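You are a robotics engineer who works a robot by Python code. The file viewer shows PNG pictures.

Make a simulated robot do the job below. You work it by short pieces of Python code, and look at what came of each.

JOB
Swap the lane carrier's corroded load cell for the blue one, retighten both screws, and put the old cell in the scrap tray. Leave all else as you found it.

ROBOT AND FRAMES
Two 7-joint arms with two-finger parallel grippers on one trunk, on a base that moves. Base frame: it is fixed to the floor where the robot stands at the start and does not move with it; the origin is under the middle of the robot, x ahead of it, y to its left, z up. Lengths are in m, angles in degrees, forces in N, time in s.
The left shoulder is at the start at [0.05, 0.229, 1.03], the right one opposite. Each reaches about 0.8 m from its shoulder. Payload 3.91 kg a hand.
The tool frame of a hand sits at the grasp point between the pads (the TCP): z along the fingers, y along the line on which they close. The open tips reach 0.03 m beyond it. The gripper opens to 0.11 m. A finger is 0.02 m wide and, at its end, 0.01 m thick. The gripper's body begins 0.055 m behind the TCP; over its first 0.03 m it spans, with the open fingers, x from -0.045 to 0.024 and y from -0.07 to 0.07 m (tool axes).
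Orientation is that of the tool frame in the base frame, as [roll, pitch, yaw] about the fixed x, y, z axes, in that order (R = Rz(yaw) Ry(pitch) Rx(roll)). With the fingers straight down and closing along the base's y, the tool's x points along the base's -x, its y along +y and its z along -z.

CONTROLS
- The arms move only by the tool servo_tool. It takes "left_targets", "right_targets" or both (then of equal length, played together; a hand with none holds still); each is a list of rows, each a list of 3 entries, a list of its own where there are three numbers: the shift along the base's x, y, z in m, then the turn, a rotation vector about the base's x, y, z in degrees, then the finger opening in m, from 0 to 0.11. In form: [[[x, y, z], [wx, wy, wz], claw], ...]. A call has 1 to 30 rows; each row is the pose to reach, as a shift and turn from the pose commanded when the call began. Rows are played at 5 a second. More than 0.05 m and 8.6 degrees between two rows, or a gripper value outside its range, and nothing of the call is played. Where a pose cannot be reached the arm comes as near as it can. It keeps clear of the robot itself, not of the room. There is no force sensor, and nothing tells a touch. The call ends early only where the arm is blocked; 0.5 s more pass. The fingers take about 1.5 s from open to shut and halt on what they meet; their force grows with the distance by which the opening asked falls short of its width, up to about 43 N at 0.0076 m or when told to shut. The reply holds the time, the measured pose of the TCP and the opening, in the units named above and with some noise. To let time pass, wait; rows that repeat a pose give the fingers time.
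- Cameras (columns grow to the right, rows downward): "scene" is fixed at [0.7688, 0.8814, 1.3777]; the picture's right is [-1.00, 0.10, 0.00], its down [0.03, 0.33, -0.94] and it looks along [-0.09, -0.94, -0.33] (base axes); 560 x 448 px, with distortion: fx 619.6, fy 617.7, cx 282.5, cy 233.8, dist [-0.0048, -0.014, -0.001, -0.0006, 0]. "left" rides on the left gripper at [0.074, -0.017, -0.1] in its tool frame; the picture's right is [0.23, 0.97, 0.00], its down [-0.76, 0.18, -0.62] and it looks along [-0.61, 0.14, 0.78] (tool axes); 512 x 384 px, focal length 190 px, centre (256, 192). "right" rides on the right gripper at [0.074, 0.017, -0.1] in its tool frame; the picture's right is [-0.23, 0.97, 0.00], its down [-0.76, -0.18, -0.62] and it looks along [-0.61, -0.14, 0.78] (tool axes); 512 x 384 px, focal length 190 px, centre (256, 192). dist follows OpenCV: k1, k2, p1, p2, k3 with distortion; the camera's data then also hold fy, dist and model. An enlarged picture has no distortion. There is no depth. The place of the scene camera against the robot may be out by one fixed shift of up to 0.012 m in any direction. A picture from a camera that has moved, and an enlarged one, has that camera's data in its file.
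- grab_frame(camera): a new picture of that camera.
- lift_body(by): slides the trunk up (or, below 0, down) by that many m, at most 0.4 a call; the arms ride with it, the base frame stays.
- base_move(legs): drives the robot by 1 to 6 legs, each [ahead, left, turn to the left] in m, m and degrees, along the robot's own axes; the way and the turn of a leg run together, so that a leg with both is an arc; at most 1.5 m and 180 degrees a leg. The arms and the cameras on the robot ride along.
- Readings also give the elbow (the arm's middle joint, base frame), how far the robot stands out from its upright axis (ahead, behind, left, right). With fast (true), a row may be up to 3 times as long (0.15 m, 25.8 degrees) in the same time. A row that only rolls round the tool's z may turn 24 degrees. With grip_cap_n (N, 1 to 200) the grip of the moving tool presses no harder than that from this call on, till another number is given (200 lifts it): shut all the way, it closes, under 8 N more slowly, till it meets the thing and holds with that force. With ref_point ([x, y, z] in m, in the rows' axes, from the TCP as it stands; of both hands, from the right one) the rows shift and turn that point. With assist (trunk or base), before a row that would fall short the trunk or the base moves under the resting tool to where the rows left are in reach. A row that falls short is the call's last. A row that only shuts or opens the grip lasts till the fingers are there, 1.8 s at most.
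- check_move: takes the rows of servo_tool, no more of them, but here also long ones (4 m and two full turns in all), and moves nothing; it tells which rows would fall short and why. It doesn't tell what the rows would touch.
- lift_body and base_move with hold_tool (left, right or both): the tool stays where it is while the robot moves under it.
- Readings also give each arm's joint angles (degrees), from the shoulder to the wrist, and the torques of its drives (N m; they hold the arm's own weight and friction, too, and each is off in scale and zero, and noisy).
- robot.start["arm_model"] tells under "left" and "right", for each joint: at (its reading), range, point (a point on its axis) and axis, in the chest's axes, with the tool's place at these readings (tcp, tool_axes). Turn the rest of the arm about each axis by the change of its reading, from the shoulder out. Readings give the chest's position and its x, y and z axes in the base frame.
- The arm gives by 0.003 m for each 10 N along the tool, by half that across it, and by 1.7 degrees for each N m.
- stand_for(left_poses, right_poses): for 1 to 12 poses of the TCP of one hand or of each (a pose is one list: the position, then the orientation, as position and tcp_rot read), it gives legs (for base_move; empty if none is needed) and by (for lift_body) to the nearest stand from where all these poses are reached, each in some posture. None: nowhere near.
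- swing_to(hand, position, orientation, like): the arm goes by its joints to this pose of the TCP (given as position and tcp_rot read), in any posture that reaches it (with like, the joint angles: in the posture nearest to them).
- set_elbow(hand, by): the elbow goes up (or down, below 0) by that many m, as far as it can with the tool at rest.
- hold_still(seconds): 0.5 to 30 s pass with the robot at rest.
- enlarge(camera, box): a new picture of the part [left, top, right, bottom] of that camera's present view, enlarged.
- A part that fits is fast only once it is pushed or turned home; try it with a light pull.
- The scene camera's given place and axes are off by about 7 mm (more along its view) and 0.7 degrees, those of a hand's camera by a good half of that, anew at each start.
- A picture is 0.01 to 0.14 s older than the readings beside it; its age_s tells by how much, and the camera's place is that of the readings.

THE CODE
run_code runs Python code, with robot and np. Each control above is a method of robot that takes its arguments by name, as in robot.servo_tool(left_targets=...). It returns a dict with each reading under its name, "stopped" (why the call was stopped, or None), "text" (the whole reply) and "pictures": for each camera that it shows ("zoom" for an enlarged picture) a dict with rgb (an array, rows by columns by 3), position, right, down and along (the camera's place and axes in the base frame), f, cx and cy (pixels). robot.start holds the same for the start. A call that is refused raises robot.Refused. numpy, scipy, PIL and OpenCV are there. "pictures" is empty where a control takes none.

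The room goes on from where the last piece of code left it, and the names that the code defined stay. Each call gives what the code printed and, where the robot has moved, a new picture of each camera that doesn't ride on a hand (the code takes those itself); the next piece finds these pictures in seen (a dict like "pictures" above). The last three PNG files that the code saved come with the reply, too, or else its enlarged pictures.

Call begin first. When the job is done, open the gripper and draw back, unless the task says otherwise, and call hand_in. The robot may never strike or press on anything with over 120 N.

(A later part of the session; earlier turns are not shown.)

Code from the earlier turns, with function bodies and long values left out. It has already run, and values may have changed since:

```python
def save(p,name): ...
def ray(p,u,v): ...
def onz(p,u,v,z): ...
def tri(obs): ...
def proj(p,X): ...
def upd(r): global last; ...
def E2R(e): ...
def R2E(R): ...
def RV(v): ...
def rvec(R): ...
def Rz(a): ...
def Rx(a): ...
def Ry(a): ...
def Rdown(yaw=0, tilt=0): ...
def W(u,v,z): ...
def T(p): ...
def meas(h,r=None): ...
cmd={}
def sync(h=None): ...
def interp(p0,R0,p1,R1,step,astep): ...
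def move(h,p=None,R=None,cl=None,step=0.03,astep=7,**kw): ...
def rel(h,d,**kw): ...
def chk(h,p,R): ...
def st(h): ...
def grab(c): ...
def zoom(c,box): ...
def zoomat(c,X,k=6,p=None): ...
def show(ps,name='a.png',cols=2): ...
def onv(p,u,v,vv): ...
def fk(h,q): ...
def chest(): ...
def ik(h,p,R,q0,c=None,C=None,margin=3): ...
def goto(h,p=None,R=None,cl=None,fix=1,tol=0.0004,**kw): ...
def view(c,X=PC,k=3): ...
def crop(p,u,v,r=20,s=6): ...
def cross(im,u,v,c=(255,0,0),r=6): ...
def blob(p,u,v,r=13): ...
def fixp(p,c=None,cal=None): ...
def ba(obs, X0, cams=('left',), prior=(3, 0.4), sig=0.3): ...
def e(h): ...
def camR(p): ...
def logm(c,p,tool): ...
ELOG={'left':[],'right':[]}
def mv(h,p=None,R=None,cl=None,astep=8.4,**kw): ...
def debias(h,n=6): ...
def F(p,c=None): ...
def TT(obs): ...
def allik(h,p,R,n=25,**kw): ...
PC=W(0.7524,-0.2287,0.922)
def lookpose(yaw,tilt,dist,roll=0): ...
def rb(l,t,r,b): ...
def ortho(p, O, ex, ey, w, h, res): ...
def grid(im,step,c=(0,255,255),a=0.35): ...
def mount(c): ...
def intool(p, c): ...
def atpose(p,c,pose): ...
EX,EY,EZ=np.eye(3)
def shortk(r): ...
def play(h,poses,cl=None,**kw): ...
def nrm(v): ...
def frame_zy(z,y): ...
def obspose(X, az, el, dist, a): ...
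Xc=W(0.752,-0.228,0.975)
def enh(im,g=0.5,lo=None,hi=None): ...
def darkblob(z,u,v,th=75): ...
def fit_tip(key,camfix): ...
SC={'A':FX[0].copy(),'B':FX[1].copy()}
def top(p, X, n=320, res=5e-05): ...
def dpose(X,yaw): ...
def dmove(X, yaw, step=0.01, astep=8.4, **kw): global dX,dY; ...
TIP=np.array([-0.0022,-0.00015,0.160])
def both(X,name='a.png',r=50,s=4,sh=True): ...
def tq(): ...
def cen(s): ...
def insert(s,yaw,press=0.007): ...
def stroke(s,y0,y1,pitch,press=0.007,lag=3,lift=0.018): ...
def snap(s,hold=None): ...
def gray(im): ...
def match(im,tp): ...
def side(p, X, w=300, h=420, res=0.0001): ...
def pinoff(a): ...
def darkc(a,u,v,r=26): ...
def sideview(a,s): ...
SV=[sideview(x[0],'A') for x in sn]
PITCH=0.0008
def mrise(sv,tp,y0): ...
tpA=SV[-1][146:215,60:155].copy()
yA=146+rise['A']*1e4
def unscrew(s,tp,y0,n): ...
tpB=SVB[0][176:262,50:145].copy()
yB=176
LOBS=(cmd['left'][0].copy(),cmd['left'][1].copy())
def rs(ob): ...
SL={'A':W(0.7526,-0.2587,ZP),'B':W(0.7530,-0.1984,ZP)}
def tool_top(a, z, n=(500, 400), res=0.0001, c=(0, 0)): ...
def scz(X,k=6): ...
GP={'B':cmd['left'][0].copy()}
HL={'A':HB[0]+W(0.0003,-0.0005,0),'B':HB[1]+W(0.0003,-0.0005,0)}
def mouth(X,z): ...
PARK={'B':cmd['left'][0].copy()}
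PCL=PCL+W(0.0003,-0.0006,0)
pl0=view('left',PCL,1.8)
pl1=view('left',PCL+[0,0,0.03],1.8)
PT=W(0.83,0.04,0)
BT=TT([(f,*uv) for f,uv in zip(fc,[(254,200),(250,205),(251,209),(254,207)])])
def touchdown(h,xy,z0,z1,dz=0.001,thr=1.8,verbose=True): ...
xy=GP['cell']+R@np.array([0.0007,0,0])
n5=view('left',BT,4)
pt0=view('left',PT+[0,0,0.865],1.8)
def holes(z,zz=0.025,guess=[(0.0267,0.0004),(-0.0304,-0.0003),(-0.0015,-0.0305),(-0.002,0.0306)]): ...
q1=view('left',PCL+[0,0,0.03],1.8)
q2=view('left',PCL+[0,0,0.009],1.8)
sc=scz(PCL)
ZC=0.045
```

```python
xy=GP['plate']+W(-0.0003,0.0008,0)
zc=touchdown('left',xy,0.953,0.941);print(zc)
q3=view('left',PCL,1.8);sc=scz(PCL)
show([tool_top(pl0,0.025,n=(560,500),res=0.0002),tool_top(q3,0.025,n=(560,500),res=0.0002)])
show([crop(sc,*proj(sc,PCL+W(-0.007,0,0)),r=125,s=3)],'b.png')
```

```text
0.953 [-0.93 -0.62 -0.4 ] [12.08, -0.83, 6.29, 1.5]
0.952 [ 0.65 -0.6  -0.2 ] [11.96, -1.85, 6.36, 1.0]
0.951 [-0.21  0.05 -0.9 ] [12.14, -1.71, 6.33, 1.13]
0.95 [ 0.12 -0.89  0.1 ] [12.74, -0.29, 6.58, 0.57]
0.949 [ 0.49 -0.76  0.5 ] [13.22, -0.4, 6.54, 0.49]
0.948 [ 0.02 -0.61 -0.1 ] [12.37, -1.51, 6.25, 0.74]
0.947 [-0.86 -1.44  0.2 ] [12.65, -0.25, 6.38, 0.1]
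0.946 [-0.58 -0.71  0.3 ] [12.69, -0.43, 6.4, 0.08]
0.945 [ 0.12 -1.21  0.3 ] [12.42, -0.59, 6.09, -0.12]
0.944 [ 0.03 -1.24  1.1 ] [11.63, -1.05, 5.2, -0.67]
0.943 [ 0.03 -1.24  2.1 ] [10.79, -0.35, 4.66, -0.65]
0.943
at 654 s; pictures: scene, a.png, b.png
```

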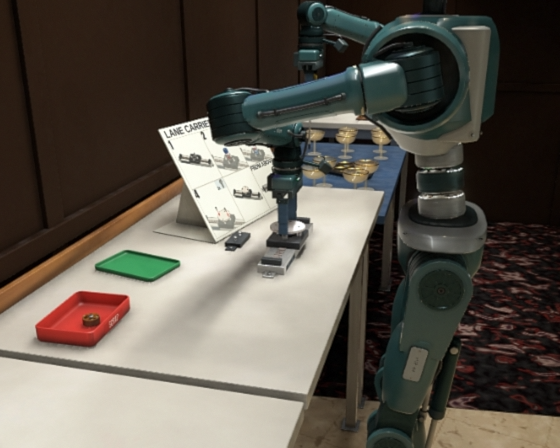

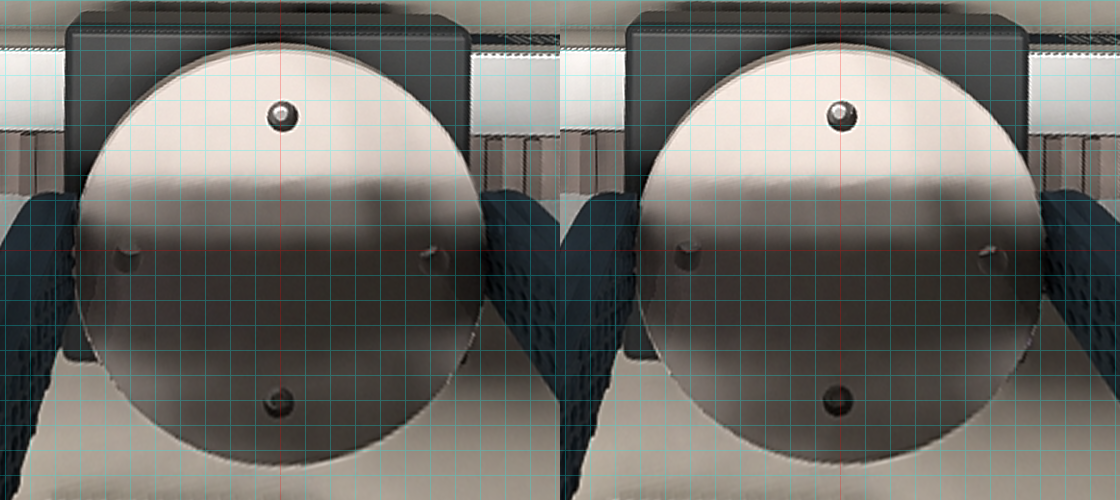

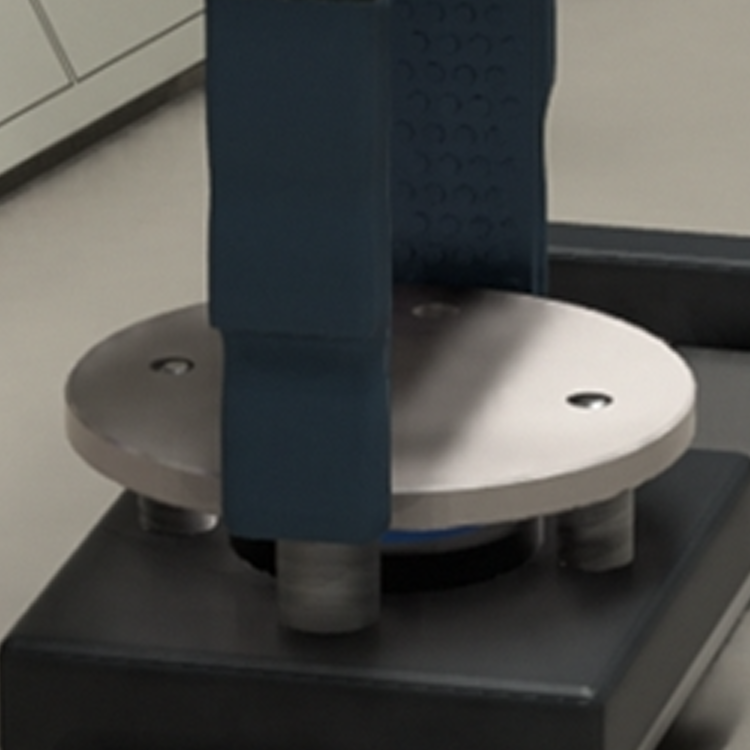

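```python
mv('left',np.r_[xy[:2],0.9448]+W(0,-0.0003,0));mv('left',cl=0.096);upd(robot.hold_still(seconds=0.5))
rel('left',[0,0,0.015],step=0.004);rel('left',[0,0,0.02],step=0.01)
q4=view('left',PCL,2.8)
mv('left',W(0.86,-0.26,0.99),cl=0.018,step=0.02)
mv('left',PARK['A']+[0,0,0.02],step=0.015)
mv('left',PARK['A']+[0,0,0.010],step=0.004)
a0=view('left',HL['A']+[0,0,0.008],6)
show([tool_top(q4,0.06,n=(560,500),res=0.00017),tool_top(a0,0.0345,res=0.00007)]);print(T(PARK['A']))
```

```text
[ 0.8815 -0.2673  0.904 ]
at 663 s; pictures: scene, a.png
```

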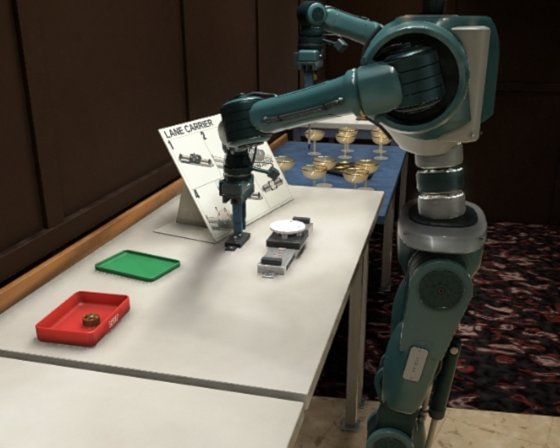

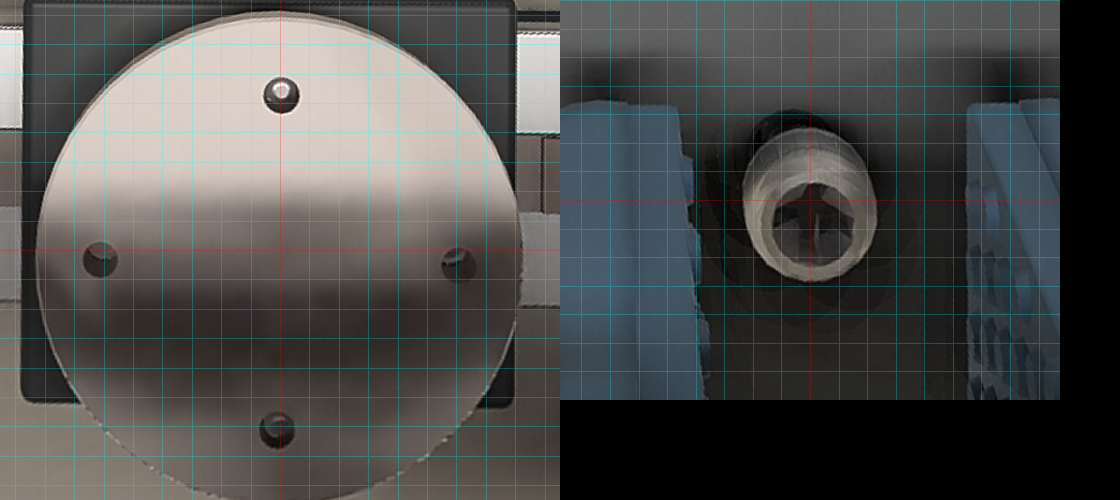

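```python
mv('left',PARK['A']+W(0.0004,0,0.0004),step=0.003)
a0=view('left',HL['A']+[0,0,0.008],6)
mv('left',cl=0.013);mv('left',cl=0.0,grip_cap_n=12);upd(robot.hold_still(seconds=0.8));st('left')
a1=view('left',HL['A']+[0,0,0.008],6)
rel('left',[0,0,0.012],step=0.002);rel('left',[0,0,0.07],step=0.015)
mv('left',GP['A']+[0,0,0.035],step=0.02)
mv('left',GP['A']+[0,0,0.020],step=0.004);st('left')
a2=view('left',cmd['left'][0]-[0,0,0.045],6);sc=scz(SL['A']+[0,0,0.01])
show([tool_top(a0,0.0245,n=(400,400),res=0.00007),tool_top(a1,0.0245,n=(400,400),res=0.00007),enh(crop(sc,*proj(sc,SL['A']+W(-0.007,0,0.005)),r=50,s=4),0.8),tool_top(a2,0.0525,n=(400,400),res=0.00007),tool_top(a2,0.041,n=(400,400),res=0.00007)],'a.png',3)
```

```text
left T [ 0.8811 -0.2684  0.903 ] err mm [-1.0609 -0.7287 -1.4   ] rot err [ 0.25  0.12 -0.1 ] gap 0.0081 q [73.5, -2.8, -103.8, 65.7, -100.2, 72.0, -108.1]
left T [ 0.7501 -0.2574  0.9729] err mm [-1.3486  0.8596  0.4   ] rot err [ 0.25  0.12 -0.1 ] gap 0.0081 q [80.3, 4.2, -103.4, 102.6, -102.6, 78.7, -79.5]
at 672 s; pictures: scene, a.png
```

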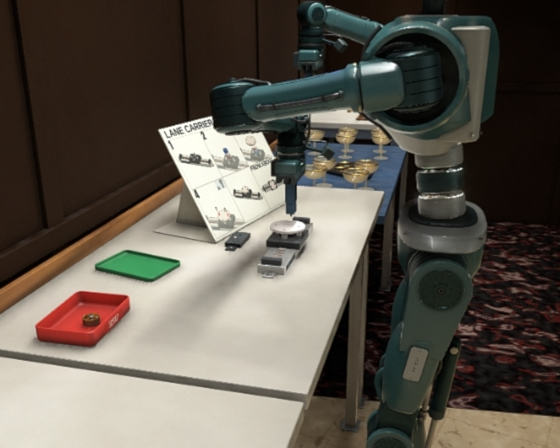

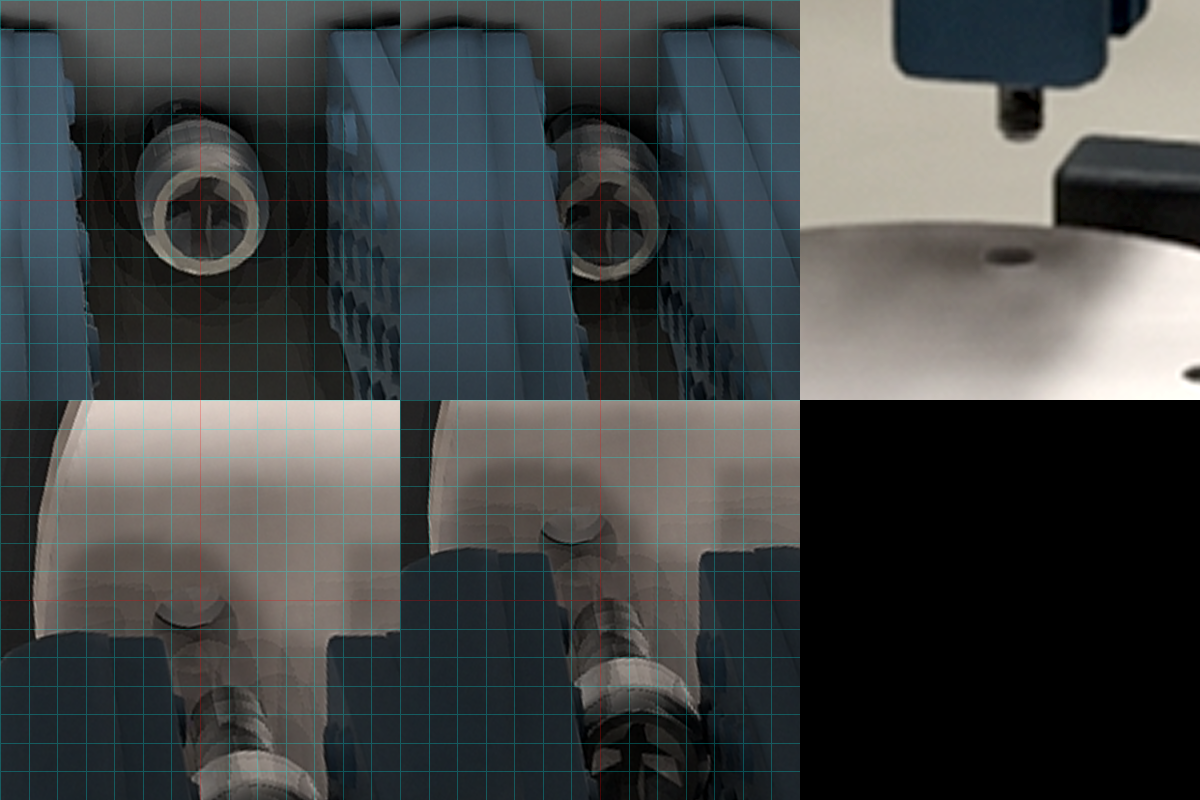

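```python
mv('left',GP['A']+W(0.0007,-0.0008,0)+[0,0,0.0105],step=0.003);st('left')
show(mouth(SL['A'],0.043))
```

```text
left T [ 0.753  -0.2579  0.9615] err mm [ 0.7552  0.446  -1.5   ] rot err [ 0.25  0.12 -0.  ] gap 0.0081 q [79.4, 4.0, -104.2, 101.5, -103.5, 77.9, -79.9]
at 673 s; pictures: scene, a.png
```

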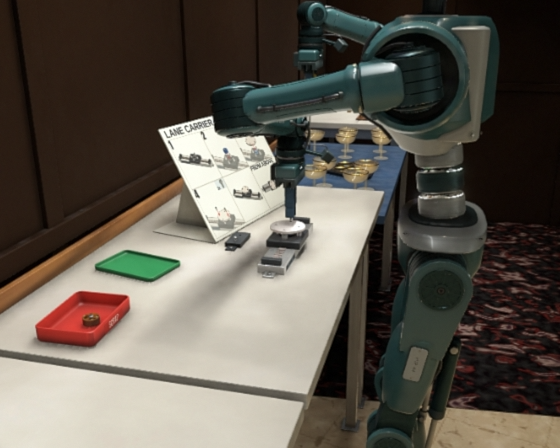

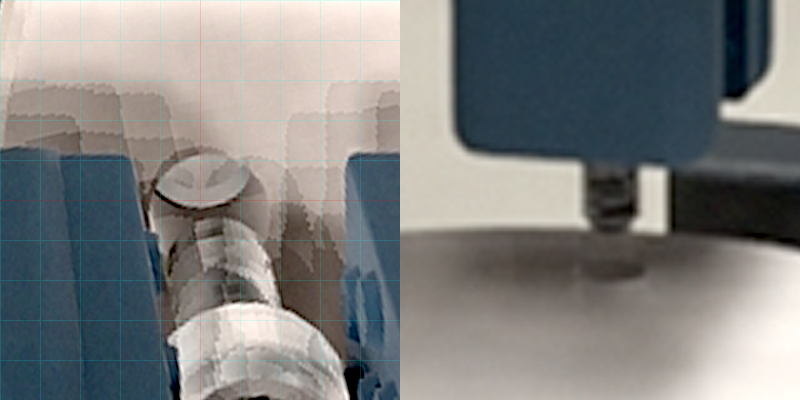

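```python
rel('left',W(-0.0003,-0.0002,0));xy=cmd['left'][0].copy()
zc=touchdown('left',xy,0.962,0.958,thr=1.9);m1=mouth(SL['A'],0.030);print(zc)
if zc is None:
    zc=touchdown('left',xy,0.957,0.951,thr=1.6);print(zc)
m2=mouth(SL['A'],0.030)
show(m1+m2)
```

```text
0.962 [-0.01  0.35 -1.1 ] [11.94, -1.97, 6.31, 0.74]
0.961 [ 0.37 -0.15 -0.7 ] [12.15, -2.03, 6.23, 0.78]
0.96 [ 0.34  0.26 -0.7 ] [11.99, -2.1, 6.31, 0.83]
0.959 [-0.65 -1.46 -0.8 ] [12.06, -2.09, 6.23, 1.12]
0.958 [-0.21 -1.52 -0.6 ] [11.91, -1.15, 6.28, 0.75]
None
0.957 [ 1.13 -0.2  -0.1 ] [11.93, -2.07, 6.21, 0.79]
0.956 [ 1.07 -0.33  0.9 ] [12.3, -2.12, 6.43, 0.88]
0.955 [ 0.55 -1.25 -0.7 ] [11.81, -2.05, 6.1, 0.82]
0.954 [ 0.36 -1.    0.6 ] [11.92, -2.09, 6.34, 0.98]
0.953 [ 1.02 -0.77  0.  ] [11.8, -2.2, 6.48, 0.79]
0.952 [ 1.02 -0.77  0.9 ] [12.19, -1.5, 6.73, 1.22]
0.951 [ 0.73 -0.87  0.  ] [12.25, -2.83, 7.11, 0.65]
None
at 679 s; pictures: scene, a.png
```

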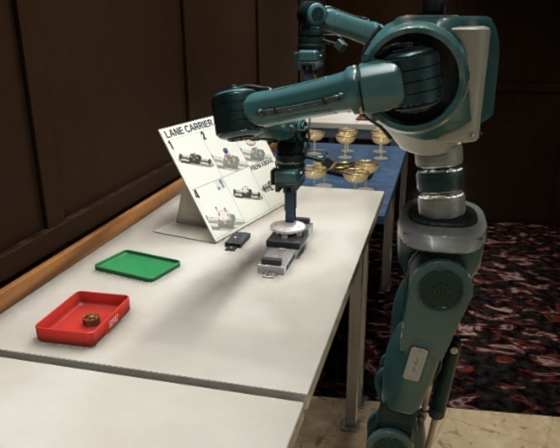

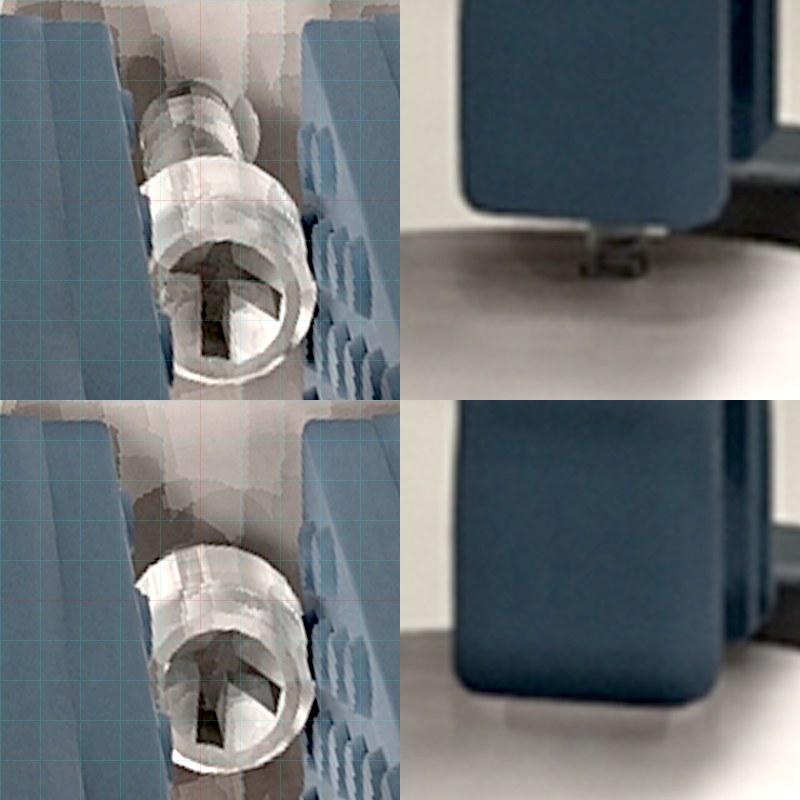

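```python
mv('left',cl=0.018);upd(robot.hold_still(seconds=0.5))
m1=mouth(SL['A'],0.0245)
rel('left',[0,0,0.02],step=0.004)
m2=mouth(SL['A'],0.0445)
show(m1+m2)
```

```text
at 682 s; pictures: scene, a.png
```

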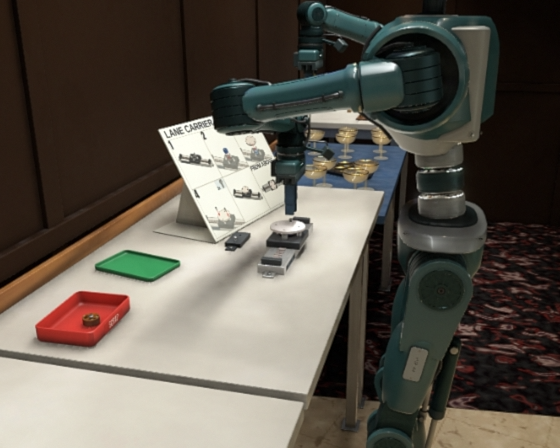

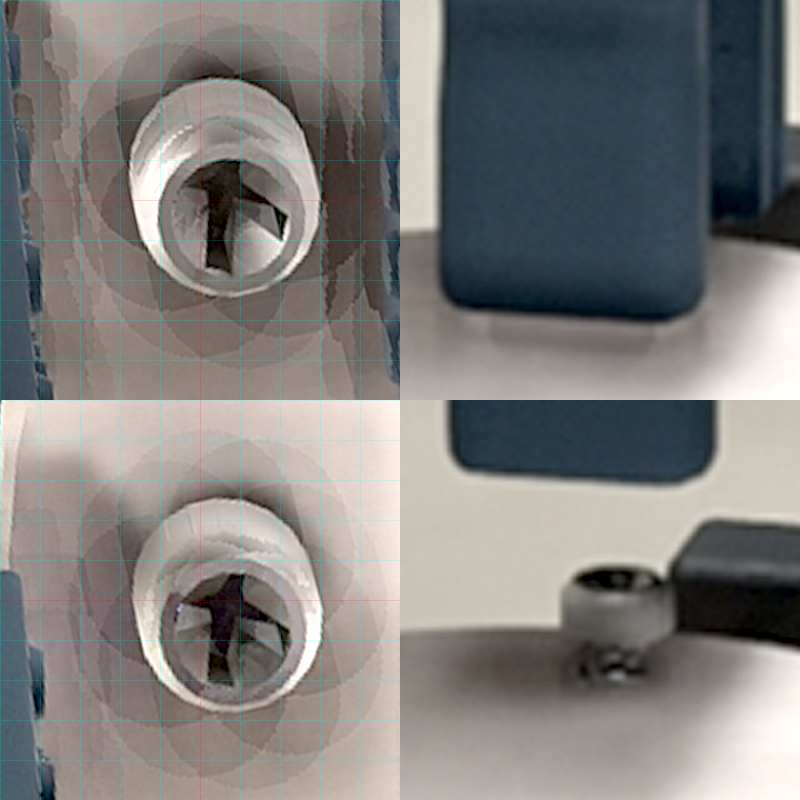

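```python
rel('left',[0,0,0.02])
PB2=PARK['A']+W(0.0009,0.0364,0)
mv('left',np.r_[PB2[:2],0.99]+W(-0.02,0,0),step=0.02)
mv('left',PB2+[0,0,0.02],step=0.015)
mv('left',PB2+[0,0,0.0004],step=0.004);st('left')
a0=view('left',HL['B']+[0,0,0.008],6)
show([tool_top(a0,0.0245,res=0.00007)])
```

```text
left T [ 0.8824 -0.2333  0.9039] err mm [-0.7635 -2.2178 -0.5   ] rot err [ 0.35  0.09 -0.  ] gap 0.018 q [74.5, 3.9, -104.3, 72.9, -100.9, 71.5, -107.5]
at 687 s; pictures: scene, a.png
```

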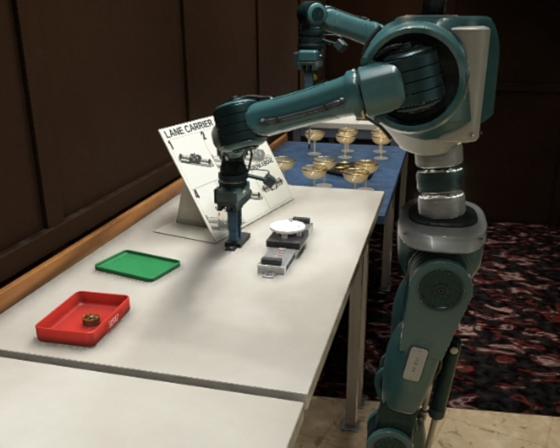

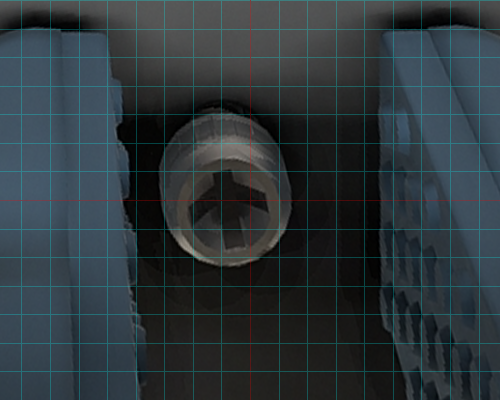

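```python
rel('left',W(0,-0.0013,0))
a0=view('left',HL['B']+[0,0,0.008],6)
mv('left',cl=0.013);mv('left',cl=0.0,grip_cap_n=12);upd(robot.hold_still(seconds=0.8));st('left')
a1=view('left',HL['B']+[0,0,0.008],6)
rel('left',[0,0,0.012],step=0.002);rel('left',[0,0,0.07],step=0.015)
GB2=np.r_[xy[:2],0.9525]+W(0.0004,0.0602,0)
mv('left',GB2+[0,0,0.035],step=0.02)
mv('left',GB2+[0,0,0.020],step=0.004)
mv('left',GB2+[0,0,0.0105],step=0.003);st('left')
show([tool_top(a0,0.0245,n=(400,400),res=0.00007),tool_top(a1,0.0245,n=(400,400),res=0.00007)]+mouth(SL['B'],0.043))
```

```text
left T [ 0.8809 -0.2321  0.9046] err mm [-1.3338  0.6091  0.2   ] rot err [ 0.35  0.09 -0.  ] gap 0.0079 q [74.4, 3.7, -104.3, 72.8, -100.9, 71.5, -107.4]
left T [ 0.7527 -0.1992  0.9627] err mm [ 0.0299 -0.6491 -0.3   ] rot err [ 0.35  0.09 -0.1 ] gap 0.0079 q [79.9, 14.9, -105.2, 111.1, -105.7, 77.5, -81.0]
at 697 s; pictures: scene, a.png
```

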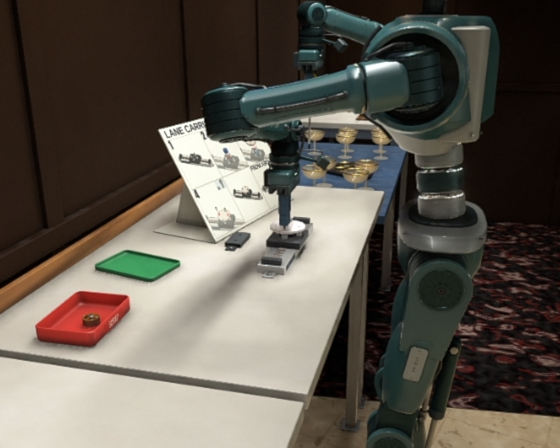

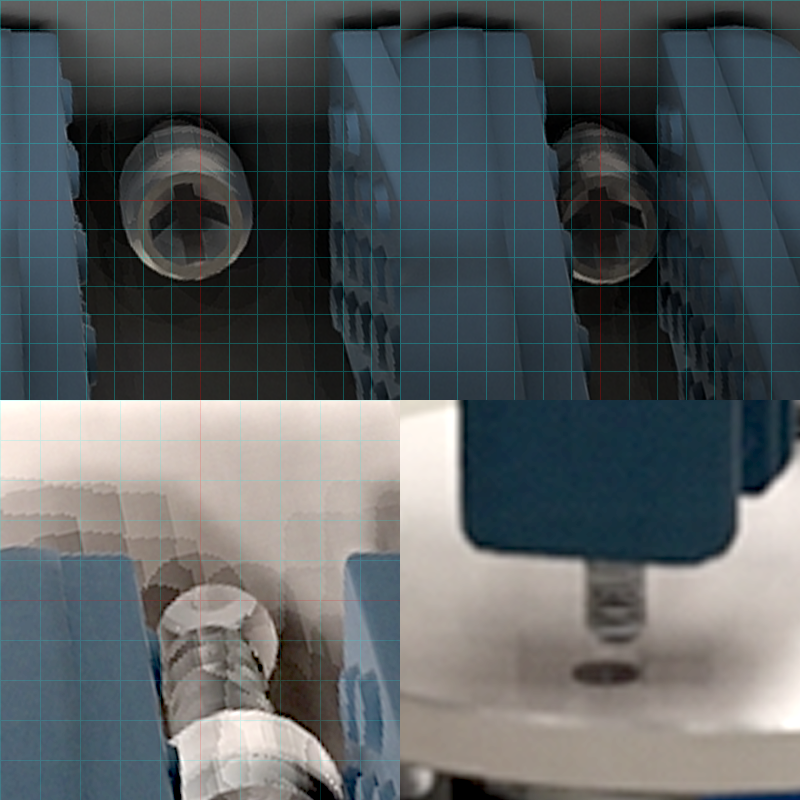

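```python
rel('left',W(0.0003,0.0006,0));xy2=cmd['left'][0].copy()
zc=touchdown('left',xy2,0.962,0.958,thr=1.9);m1=mouth(SL['B'],0.030);print(zc)
if zc is None:
    zc=touchdown('left',xy2,0.957,0.952,thr=1.6);print(zc)
m2=mouth(SL['B'],0.030)
show(m1+m2)
```

```text
0.962 [ 0.76 -1.13 -0.7 ] [11.89, -1.56, 6.16, 0.98]
0.961 [-0.27 -1.81  0.1 ] [12.0, -1.55, 6.07, 1.47]
0.96 [ 0.02 -2.02  0.5 ] [11.85, -1.47, 5.97, 1.0]
0.959 [-0.86 -0.11  1.1 ] [11.81, -0.56, 5.95, 1.37]
0.958 [-0.49  0.02 -0.7 ] [11.89, -1.5, 6.04, 1.13]
None
0.957 [-0.86 -0.11  0.1 ] [11.81, -1.53, 5.98, 0.94]
0.956 [-0.83 -0.2   1.1 ] [12.19, -1.24, 6.32, 1.25]
0.955 [ 0.16 -0.91  0.8 ] [11.93, -1.52, 6.01, 1.14]
0.954 [-0.38 -0.89 -1.1 ] [12.35, -0.01, 6.15, 0.31]
0.953 [-0.2  -0.19 -1.6 ] [13.1, -0.49, 6.53, 0.1]
0.952 [-0.2  -0.19 -0.6 ] [12.54, -0.38, 6.08, 0.45]
None
at 702 s; pictures: scene, a.png
```

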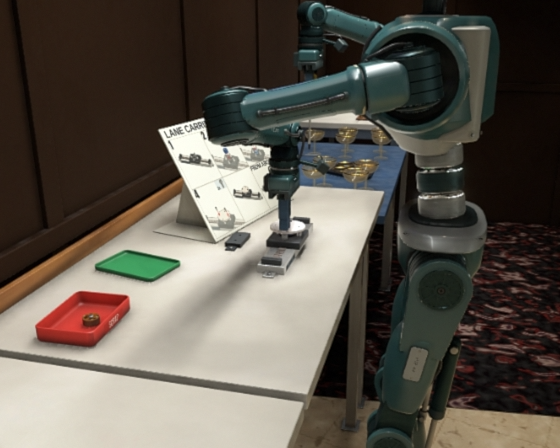

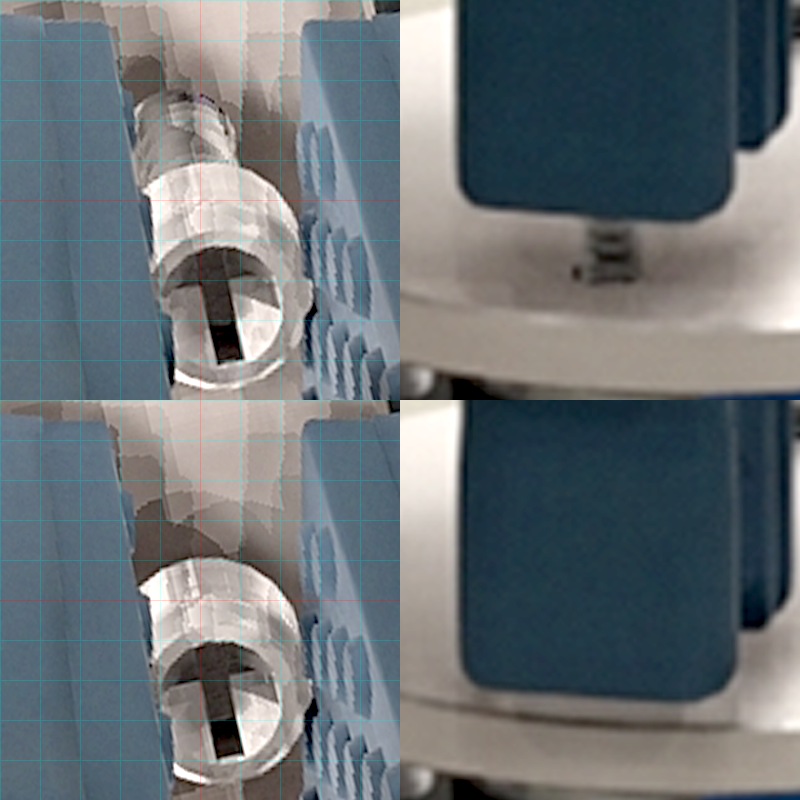

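```python
mv('left',cl=0.018);upd(robot.hold_still(seconds=0.5))
rel('left',[0,0,0.02],step=0.004)
m2=mouth(SL['B'],0.0445)
mv('left',W(0.82,-0.10,1.06),Rdown(30),cl=0.06)
r=upd(robot.base_move(legs=[[-0.11,0,0]]));sync();ELOG['left'].clear();ELOG['right'].clear()
print(r['robot x, y, heading'],T(cmd['left'][0]),T(cmd['right'][0]))
mv('left',W(0.71,-0.09,1.06),Rdown(90),cl=0.09)
mv('left',LOBS[0]+W(0,0.03,0.09),LOBS[1]);st('left')
debias('left',2)
mv('left',LOBS[0],LOBS[1],step=0.015);st('left')
dX=cmd['right'][0]+cmd['right'][1]@TIP;dY=0.
a=view('left',PC,5)
show([a]+m2,'a.png',3)
```

```text
[0.2387, -0.2945, -18.9] [ 0.7089 -0.0977  1.0602] [ 0.6559 -0.561   1.1931]
left T [ 0.7213 -0.0895  1.052 ] err mm [ 3.2415 -0.6501  1.5194] rot err [-0. -0.  0.] gap 0.0903 q [36.9, 61.8, -63.0, 111.8, -36.6, 32.5, -90.0]
debias left 2 [ 2.68  0.02  2.16 -0.05  0.15  0.15] [0.58 0.44 0.64 0.05 0.15 0.15]
left T [ 0.7163 -0.12    0.9581] err mm [-1.643   0.5639 -2.3806] rot err [-0.01 -0.07 -0.01] gap 0.0903 q [28.8, 50.7, -64.5, 99.8, -36.7, 32.5, -102.8]
at 715 s; pictures: scene, a.png
```

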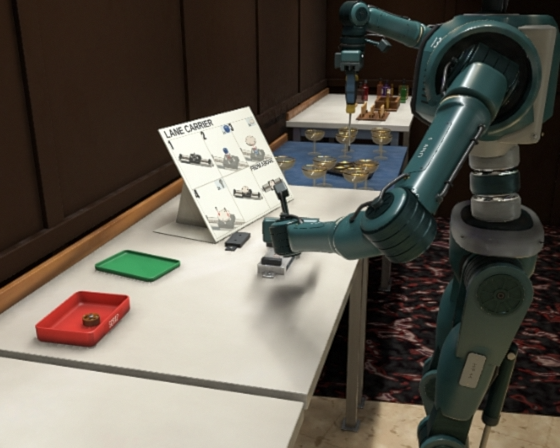

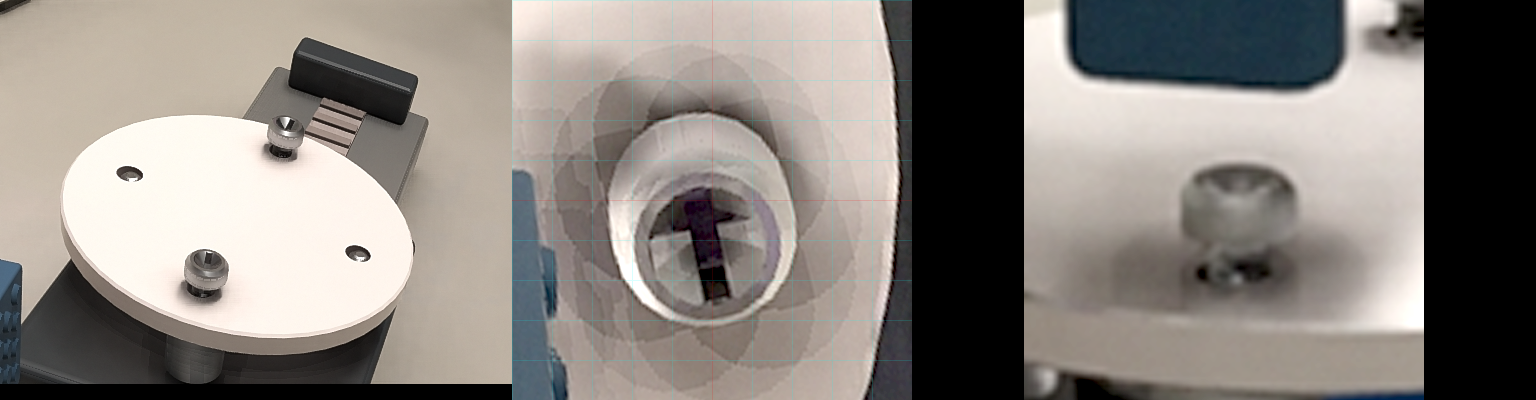

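```python
TIP=np.array([-0.0029,-0.00035,0.160]);dX=cmd['right'][0]+cmd['right'][1]@TIP
dmove(W(0.74,-0.32,1.0),0,step=0.025)
Xt=W(0.7525,-0.228,0.972)
tv=[]
for yaw in (-70,-25,20,65,110,155,200):
    dmove(Xt,yaw);ELOG['right'].append(e('right'))
    pl=grab('left');z=zoomat('left',Xc+[0,0,0.008],6,pl);z['cam']='left';z['full']=pl
    z['rt']=meas('right');z['rc']=(cmd['right'][0].copy(),cmd['right'][1].copy());z['lc']=(cmd['left'][0].copy(),cmd['left'][1].copy());tv.append(z)
print(np.array(ELOG['right']))
tv2=[];tips=[]
for z in tv:
    m=darkblob(z,243,235,th=80);ys,xs=np.nonzero(m);vb=ys.max()
    rows=np.arange(vb-45,vb-22);cx=np.array([(np.nonzero(m[r])[0].min()+np.nonzero(m[r])[0].max())/2 for r in rows])
    vt=vb-1.5;tips.append((cx.mean()-0.13*(vt-rows.mean()),vt))
print(np.array(tips).round(1));xc=fit_tip('rc',True)
rt2=view('right',PC,5)
show([z['rgb'][150:330,170:310] for z in tv],'b.png',7)
show([grid(top(F(rt2),SC[s]+[0,0,0.003],400,0.00004),50,a=0.2) for s in 'AB'])
```

```text
[[ 1.47 -0.76 -1.7   0.15  0.16  0.  ]
 [ 2.02  0.2  -1.3  -0.05  0.13  0.  ]
 [ 3.24  0.59 -0.3  -0.13  0.06  0.  ]
 [ 3.32  1.19 -0.7  -0.05  0.13 -0.  ]
 [ 3.37  0.86  0.4  -0.16  0.15 -0.  ]
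 [ 3.43  0.54 -1.1  -0.13 -0.05  0.1 ]
 [ 1.9   0.15 -0.4  -0.21 -0.29 -0.1 ]]
[[219.2 301.5]
 [218.4 299.5]
 [222.3 299.5]
 [223.6 291.5]
 [216.1 292.5]
 [209.9 293.5]
 [208.4 296.5]]
rc True [ -1.69  -0.36 160.43   3.83   0.73] [[-0.37  0.56  0.2  -0.43 -0.09  0.09  0.07]
 [-0.21  0.09 -0.25  0.56  0.08 -0.06 -0.2 ]]
at 730 s; pictures: scene, b.png, a.png
```

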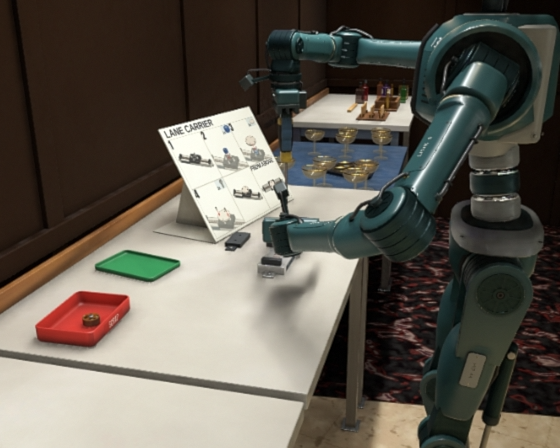

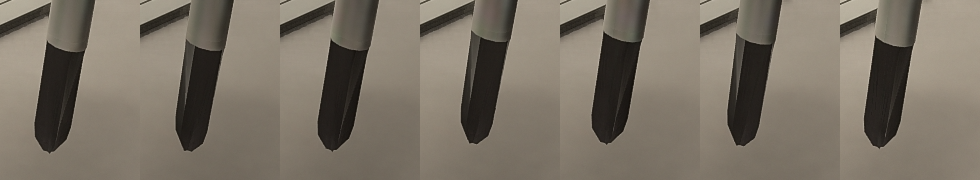

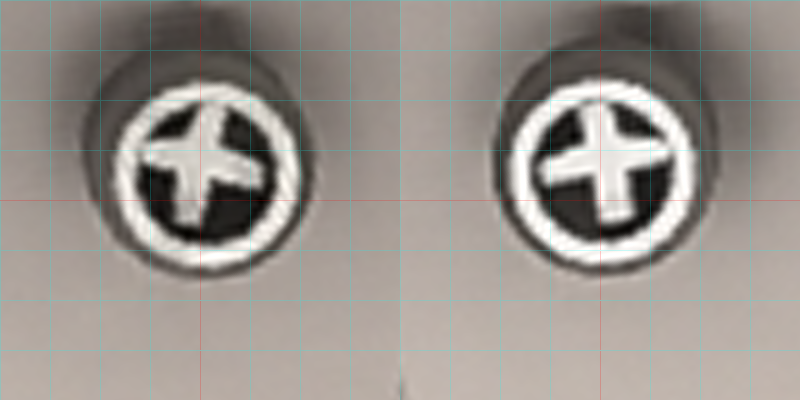

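```python
TIP=np.array([-0.0018,-0.00035,0.160])
cmd['right']=(cmd['right'][0]+W(2.7,0.4,-0.7)/1000,cmd['right'][1]);ELOG['right'].clear();dX=cmd['right'][0]+cmd['right'][1]@TIP
def both(X,name='a.png',r=50,s=4,sh=True):
    a=view('left',X-[0,0,0.003],6);b=view('right',X,6)
    ims=[]
    for z,d in ((a,-0.003),(b,0)):
        u,v=proj(F(z),X+[0,0,d]);ims.append(crop(z,u,v,r=r,s=s))
    if sh: show(ims,name)
    return a,b,ims
rise={'A':0.004,'B':0.004};turn={'A':0.,'B':0.}
OFF={'A':W(0,0,0),'B':W(0.0005,0,0)}
dmove(cen('A')+[0,0,0.018],163.5)
xA0=snap('A');svA0=sideview(xA0[0],'A');print(mrise(svA0,tpA,yA))
dmove(cen('A')+[0,0,0.005],163.5,step=0.004)
dmove(cen('A')+[0,0,0.0],163.5,step=0.002);st('right')
a,b,ims=both(cen('A'),r=50,s=5)
```

```text
(np.float32(3.3386016), np.float32(6.4652963), 0.6989175081253052)
right T [ 0.7533 -0.2594  1.0907] err mm [-0.7419 -0.1943 -0.3   ] rot err [-0.04 -0.22  0.3 ] gap 0.0289 q [88.2, 25.9, -88.8, 101.7, 88.4, -90.7, -87.8]
at 734 s; pictures: scene, a.png
```

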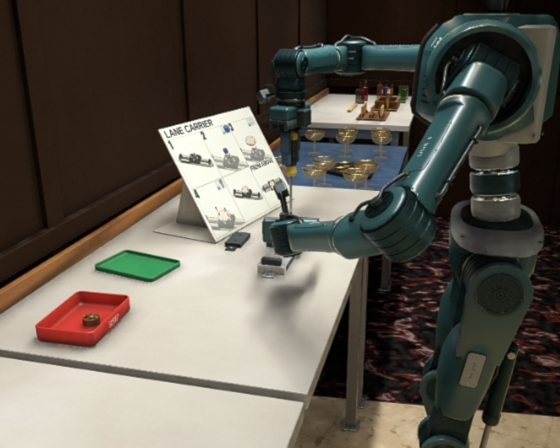

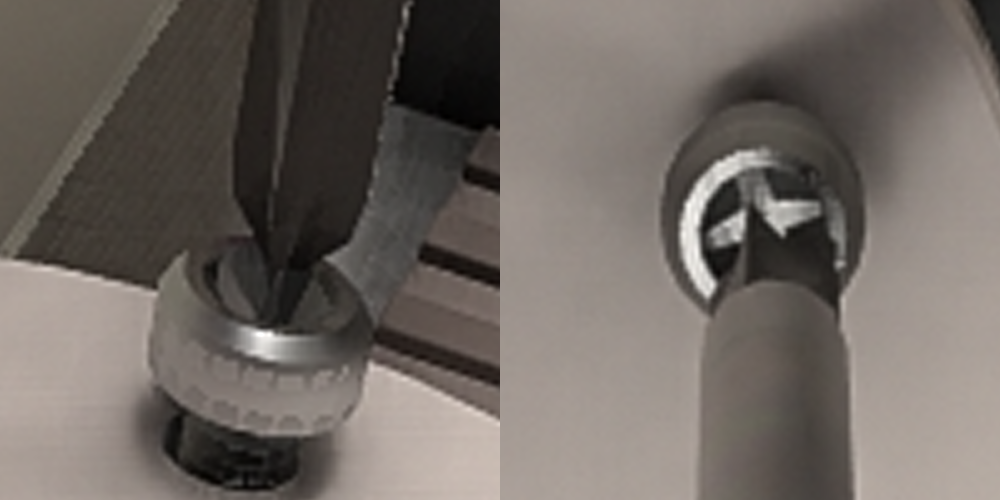

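```python
OFF['A']=W(0.0004,0,0)
def look(s):
    x=snap(s);sv=sideview(x[0],s);m=mrise(sv,*(tpA,yA) if s=='A' else (tpB,yB));print('   measured',np.round(m,2));return sv,x[2][1],m
o=[]
stroke('A',163.5,-88.5,PITCH,press=0.007);o.append(look('A'))
stroke('A',181.5,-88.5,PITCH,press=0.007);o.append(look('A'))
show([grid(x,20,a=0.15) for x in [svA0]+[k[0] for k in o]]+[k[1] for k in o],'a.png',5)
```

```text
A turn -252.0 rise 3.44 | in: ez 2.9 dT3 -3.22 | end [ 0.24 -0.19  5.06  0.01  0.3  -0.1 ] t3 5.43 t7 -0.1
   measured [2.78 6.38 0.92]
A turn -522.0 rise 2.84 | in: ez 3.26 dT3 -3.06 | end [ 0.21 -0.09  4.06  0.1   0.1   0.  ] t3 3.34 t7 -0.03
   measured [2.17 6.29 0.91]
at 765 s; pictures: scene, a.png
```

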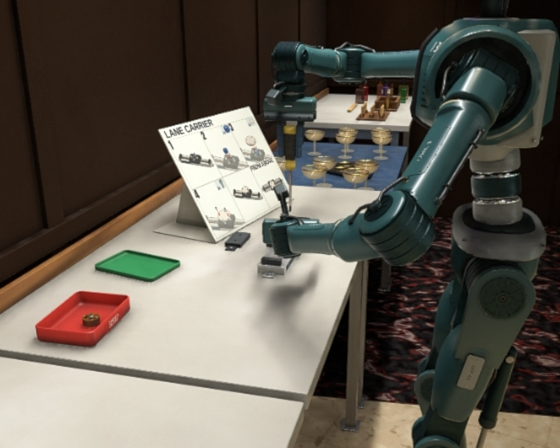

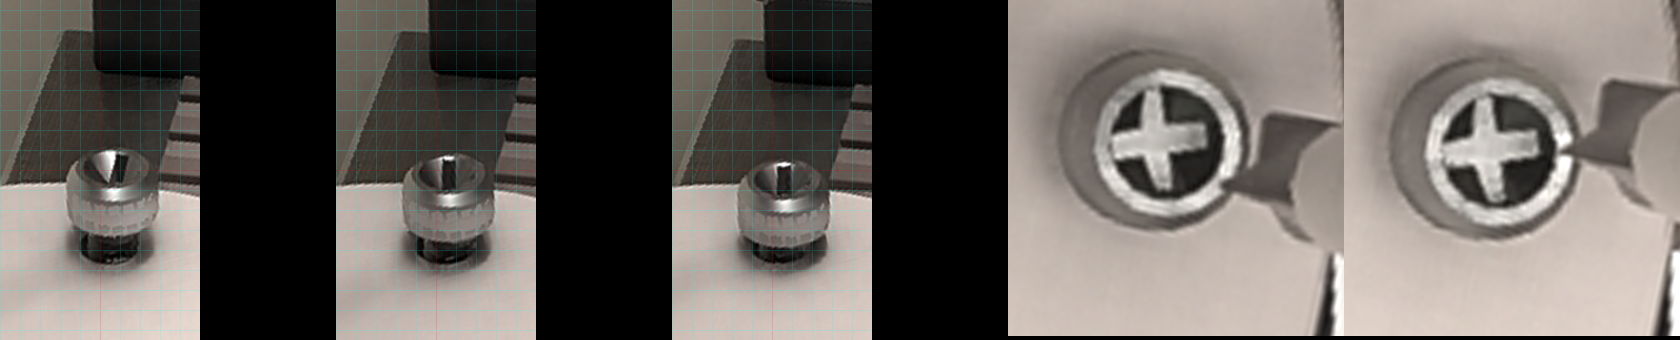

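```python
dmove(cen('B')+[0,0,0.02],dY);dmove(cen('B')+[0,0,0.018],185.5)
l0=look('B')
dmove(cen('B')+[0,0,0.005],185.5,step=0.004)
dmove(cen('B')+[0,0,0.0],185.5,step=0.002);st('right')
a,b,ims=both(cen('B'),r=50,s=5)
```

```text
measured [3.59 5.17 0.9 ]
right T [ 0.7546 -0.1974  1.09  ] err mm [-0.007   0.6956 -1.    ] rot err [ 0.15 -0.24 -0.1 ] gap 0.0289 q [85.4, 14.7, -84.1, 93.8, 85.7, -94.9, -106.5]
at 776 s; pictures: scene, a.png
```

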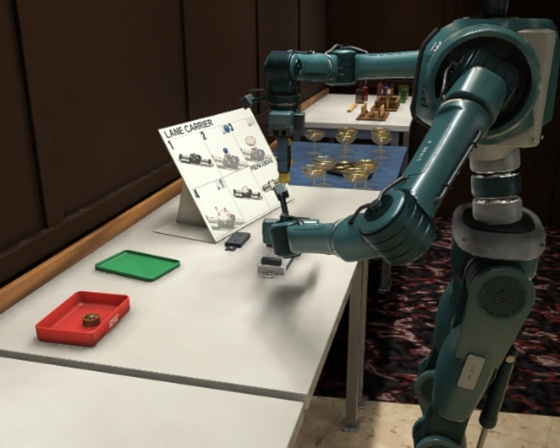

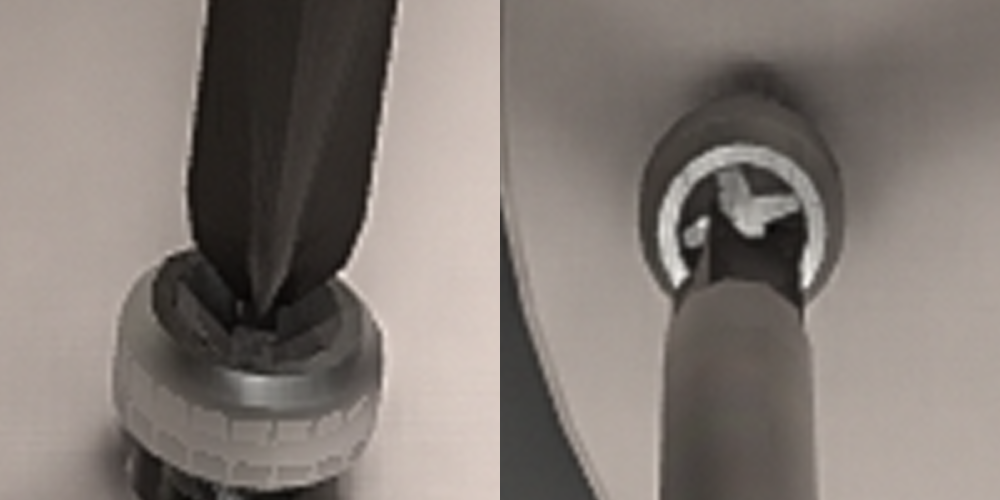

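```python
OFF['B']=W(0.0008,-0.0006,0)
o=[l0]
for i in range(5):
    stroke('B',185.5 if i==0 else 181.5,-88.5,PITCH,press=0.0065);o.append(look('B'))
    if abs((o[-2][2][0]-o[-1][2][0])-0.6)>0.35: print('not following');break
show([grid(k[0],20,a=0.15) for k in o],'a.png',6);show([k[1] for k in o[-3:]],'b.png',3)
```

```text
B turn -274.0 rise 3.39 | in: ez 3.0 dT3 -1.93 | end [-0.5  -0.99  0.81  0.19 -0.21 -0.  ] t3 5.66 t7 -0.04
   measured [2.96 5.23 0.91]
B turn -544.0 rise 2.79 | in: ez 3.11 dT3 -2.1 | end [-1.43 -0.15  2.51  0.    0.    0.1 ] t3 5.21 t7 -0.07
   measured [2.37 5.27 0.92]
B turn -814.0 rise 2.19 | in: ez 2.41 dT3 -2.65 | end [-0.26  0.16  2.31 -0.1   0.   -0.1 ] t3 5.6 t7 -0.03
   measured [1.77 5.21 0.93]
B turn -1084.0 rise 1.59 | in: ez 2.71 dT3 -3.24 | end [-0.09 -0.63  2.91  0.3  -0.11  0.1 ] t3 5.17 t7 -0.04
   measured [1.14 5.2  0.94]
B turn -1354.0 rise 0.99 | in: ez 2.71 dT3 -3.47 | end [-0.92 -0.08  2.61  0.39 -0.21 -0.4 ] t3 4.42 t7 -0.01
   measured [0.54 5.22 0.94]
at 862 s; pictures: scene, a.png, b.png
```

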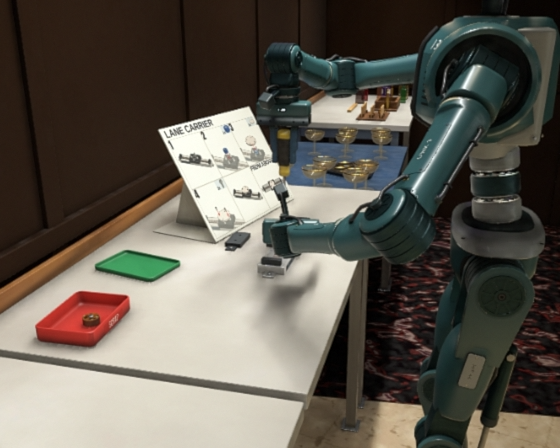

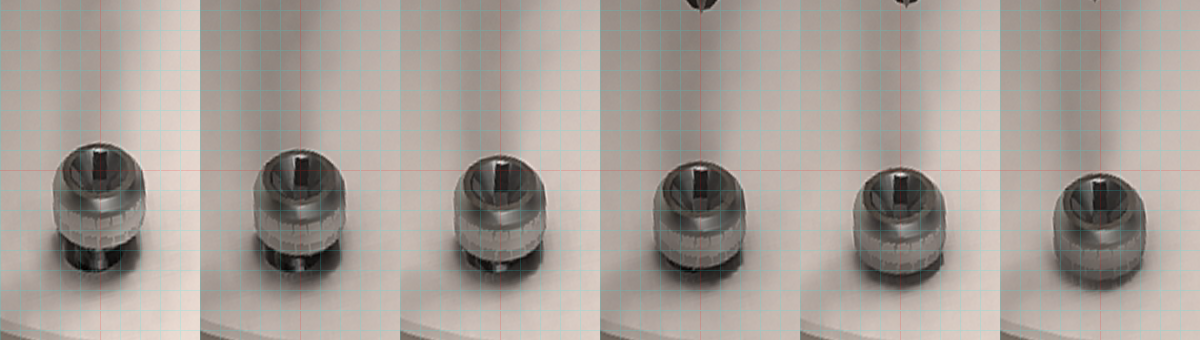

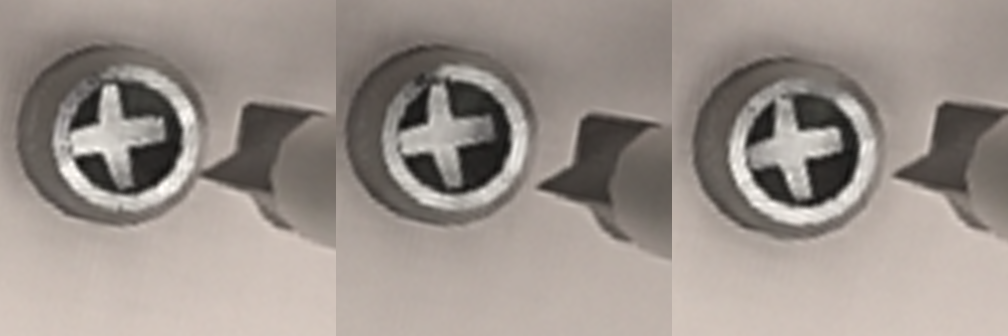

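```python
o=[]
for i in range(2):
    stroke('A',181.5,-88.5,PITCH,press=0.0065);o.append(look('A'))
def finestroke(s,y0,y1,press=0.008,dy=2.0,lim=0.16):
    ez,dt=insert(s,y0,press);print('in',ez,round(dt,2))
    log=[];y=y0;X0=dX.copy();hit=False
    while y>y1+1e-6:
        y=max(y-dy,y1);dmove(X0+[0,0,PITCH*(y-y0)/360],y);ee=e('right');log.append((y,tq()[6],ee[5],ee[2],tq()[2]))
        if abs(tq()[6]+0.05)>lim: hit=True;break
    rise[s]+=PITCH*(y-y0)/360;turn[s]+=y-y0
    return np.array(log),hit
def out(s,lift=0.018,back=3):
    dmove(dX+[0,0,0.002],dY+back);rise[s]+=PITCH*back/360;turn[s]+=back
    dmove(cen(s)+[0,0,0.003],dY,step=0.003);dmove(cen(s)+[0,0,lift],dY)
lg,hit=finestroke('A',181.5,-91.5);print(hit,lg[::10].round(2),lg[-6:].round(2))
if not hit: out('A');o.append(look('A'))
show([grid(k[0],20,a=0.15) for k in o]+[grid(SV[0],20,a=0.15)],'a.png',6)
```

```text
A turn -792.0 rise 2.24 | in: ez 2.26 dT3 -3.43 | end [-1.18 -0.37  2.36  0.3  -0.11  0.3 ] t3 5.32 t7 -0.04
   measured [1.59 6.27 0.89]
A turn -1062.0 rise 1.64 | in: ez 3.16 dT3 -3.03 | end [-0.71 -1.69  3.36  0.3  -0.11 -0.1 ] t3 5.59 t7 -0.1
   measured [0.99 6.22 0.83]
in 3.86 -3.56
False [[179.5   -0.06  -0.     4.96   4.39]
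 [159.5   -0.03   0.1    4.01   5.16]
 [139.5   -0.04   0.2    4.35   5.43]
 [119.5   -0.03   0.3    4.5    4.87]
 [ 99.5   -0.06   0.3    4.14   4.  ]
 [ 79.5   -0.04   0.2    4.49   4.09]
 [ 59.5   -0.04   0.2    4.03   5.02]
 [ 39.5   -0.1    0.1    4.08   4.84]
 [ 19.5   -0.04   0.5    3.72   5.1 ]
 [ -0.5   -0.05   0.2    4.36   5.2 ]
 [-20.5   -0.03  -0.1    3.11   4.62]
 [-40.5   -0.03   0.2    4.45   5.31]
 [-60.5   -0.06   0.1    4.2    4.96]
 [-80.5   -0.04   0.3    3.34   6.04]] [[-82.5   -0.03   0.1    3.35   6.08]
 [-84.5   -0.04   0.3    3.25   5.05]
 [-86.5   -0.05   0.     3.36   4.99]
 [-88.5   -0.05   0.1    3.26   5.01]
 [-90.5   -0.04   0.1    5.36   4.73]
 [-91.5   -0.03   0.2    5.37   4.92]]
   measured [0.4  6.15 0.73]
at 977 s; pictures: scene, a.png
```

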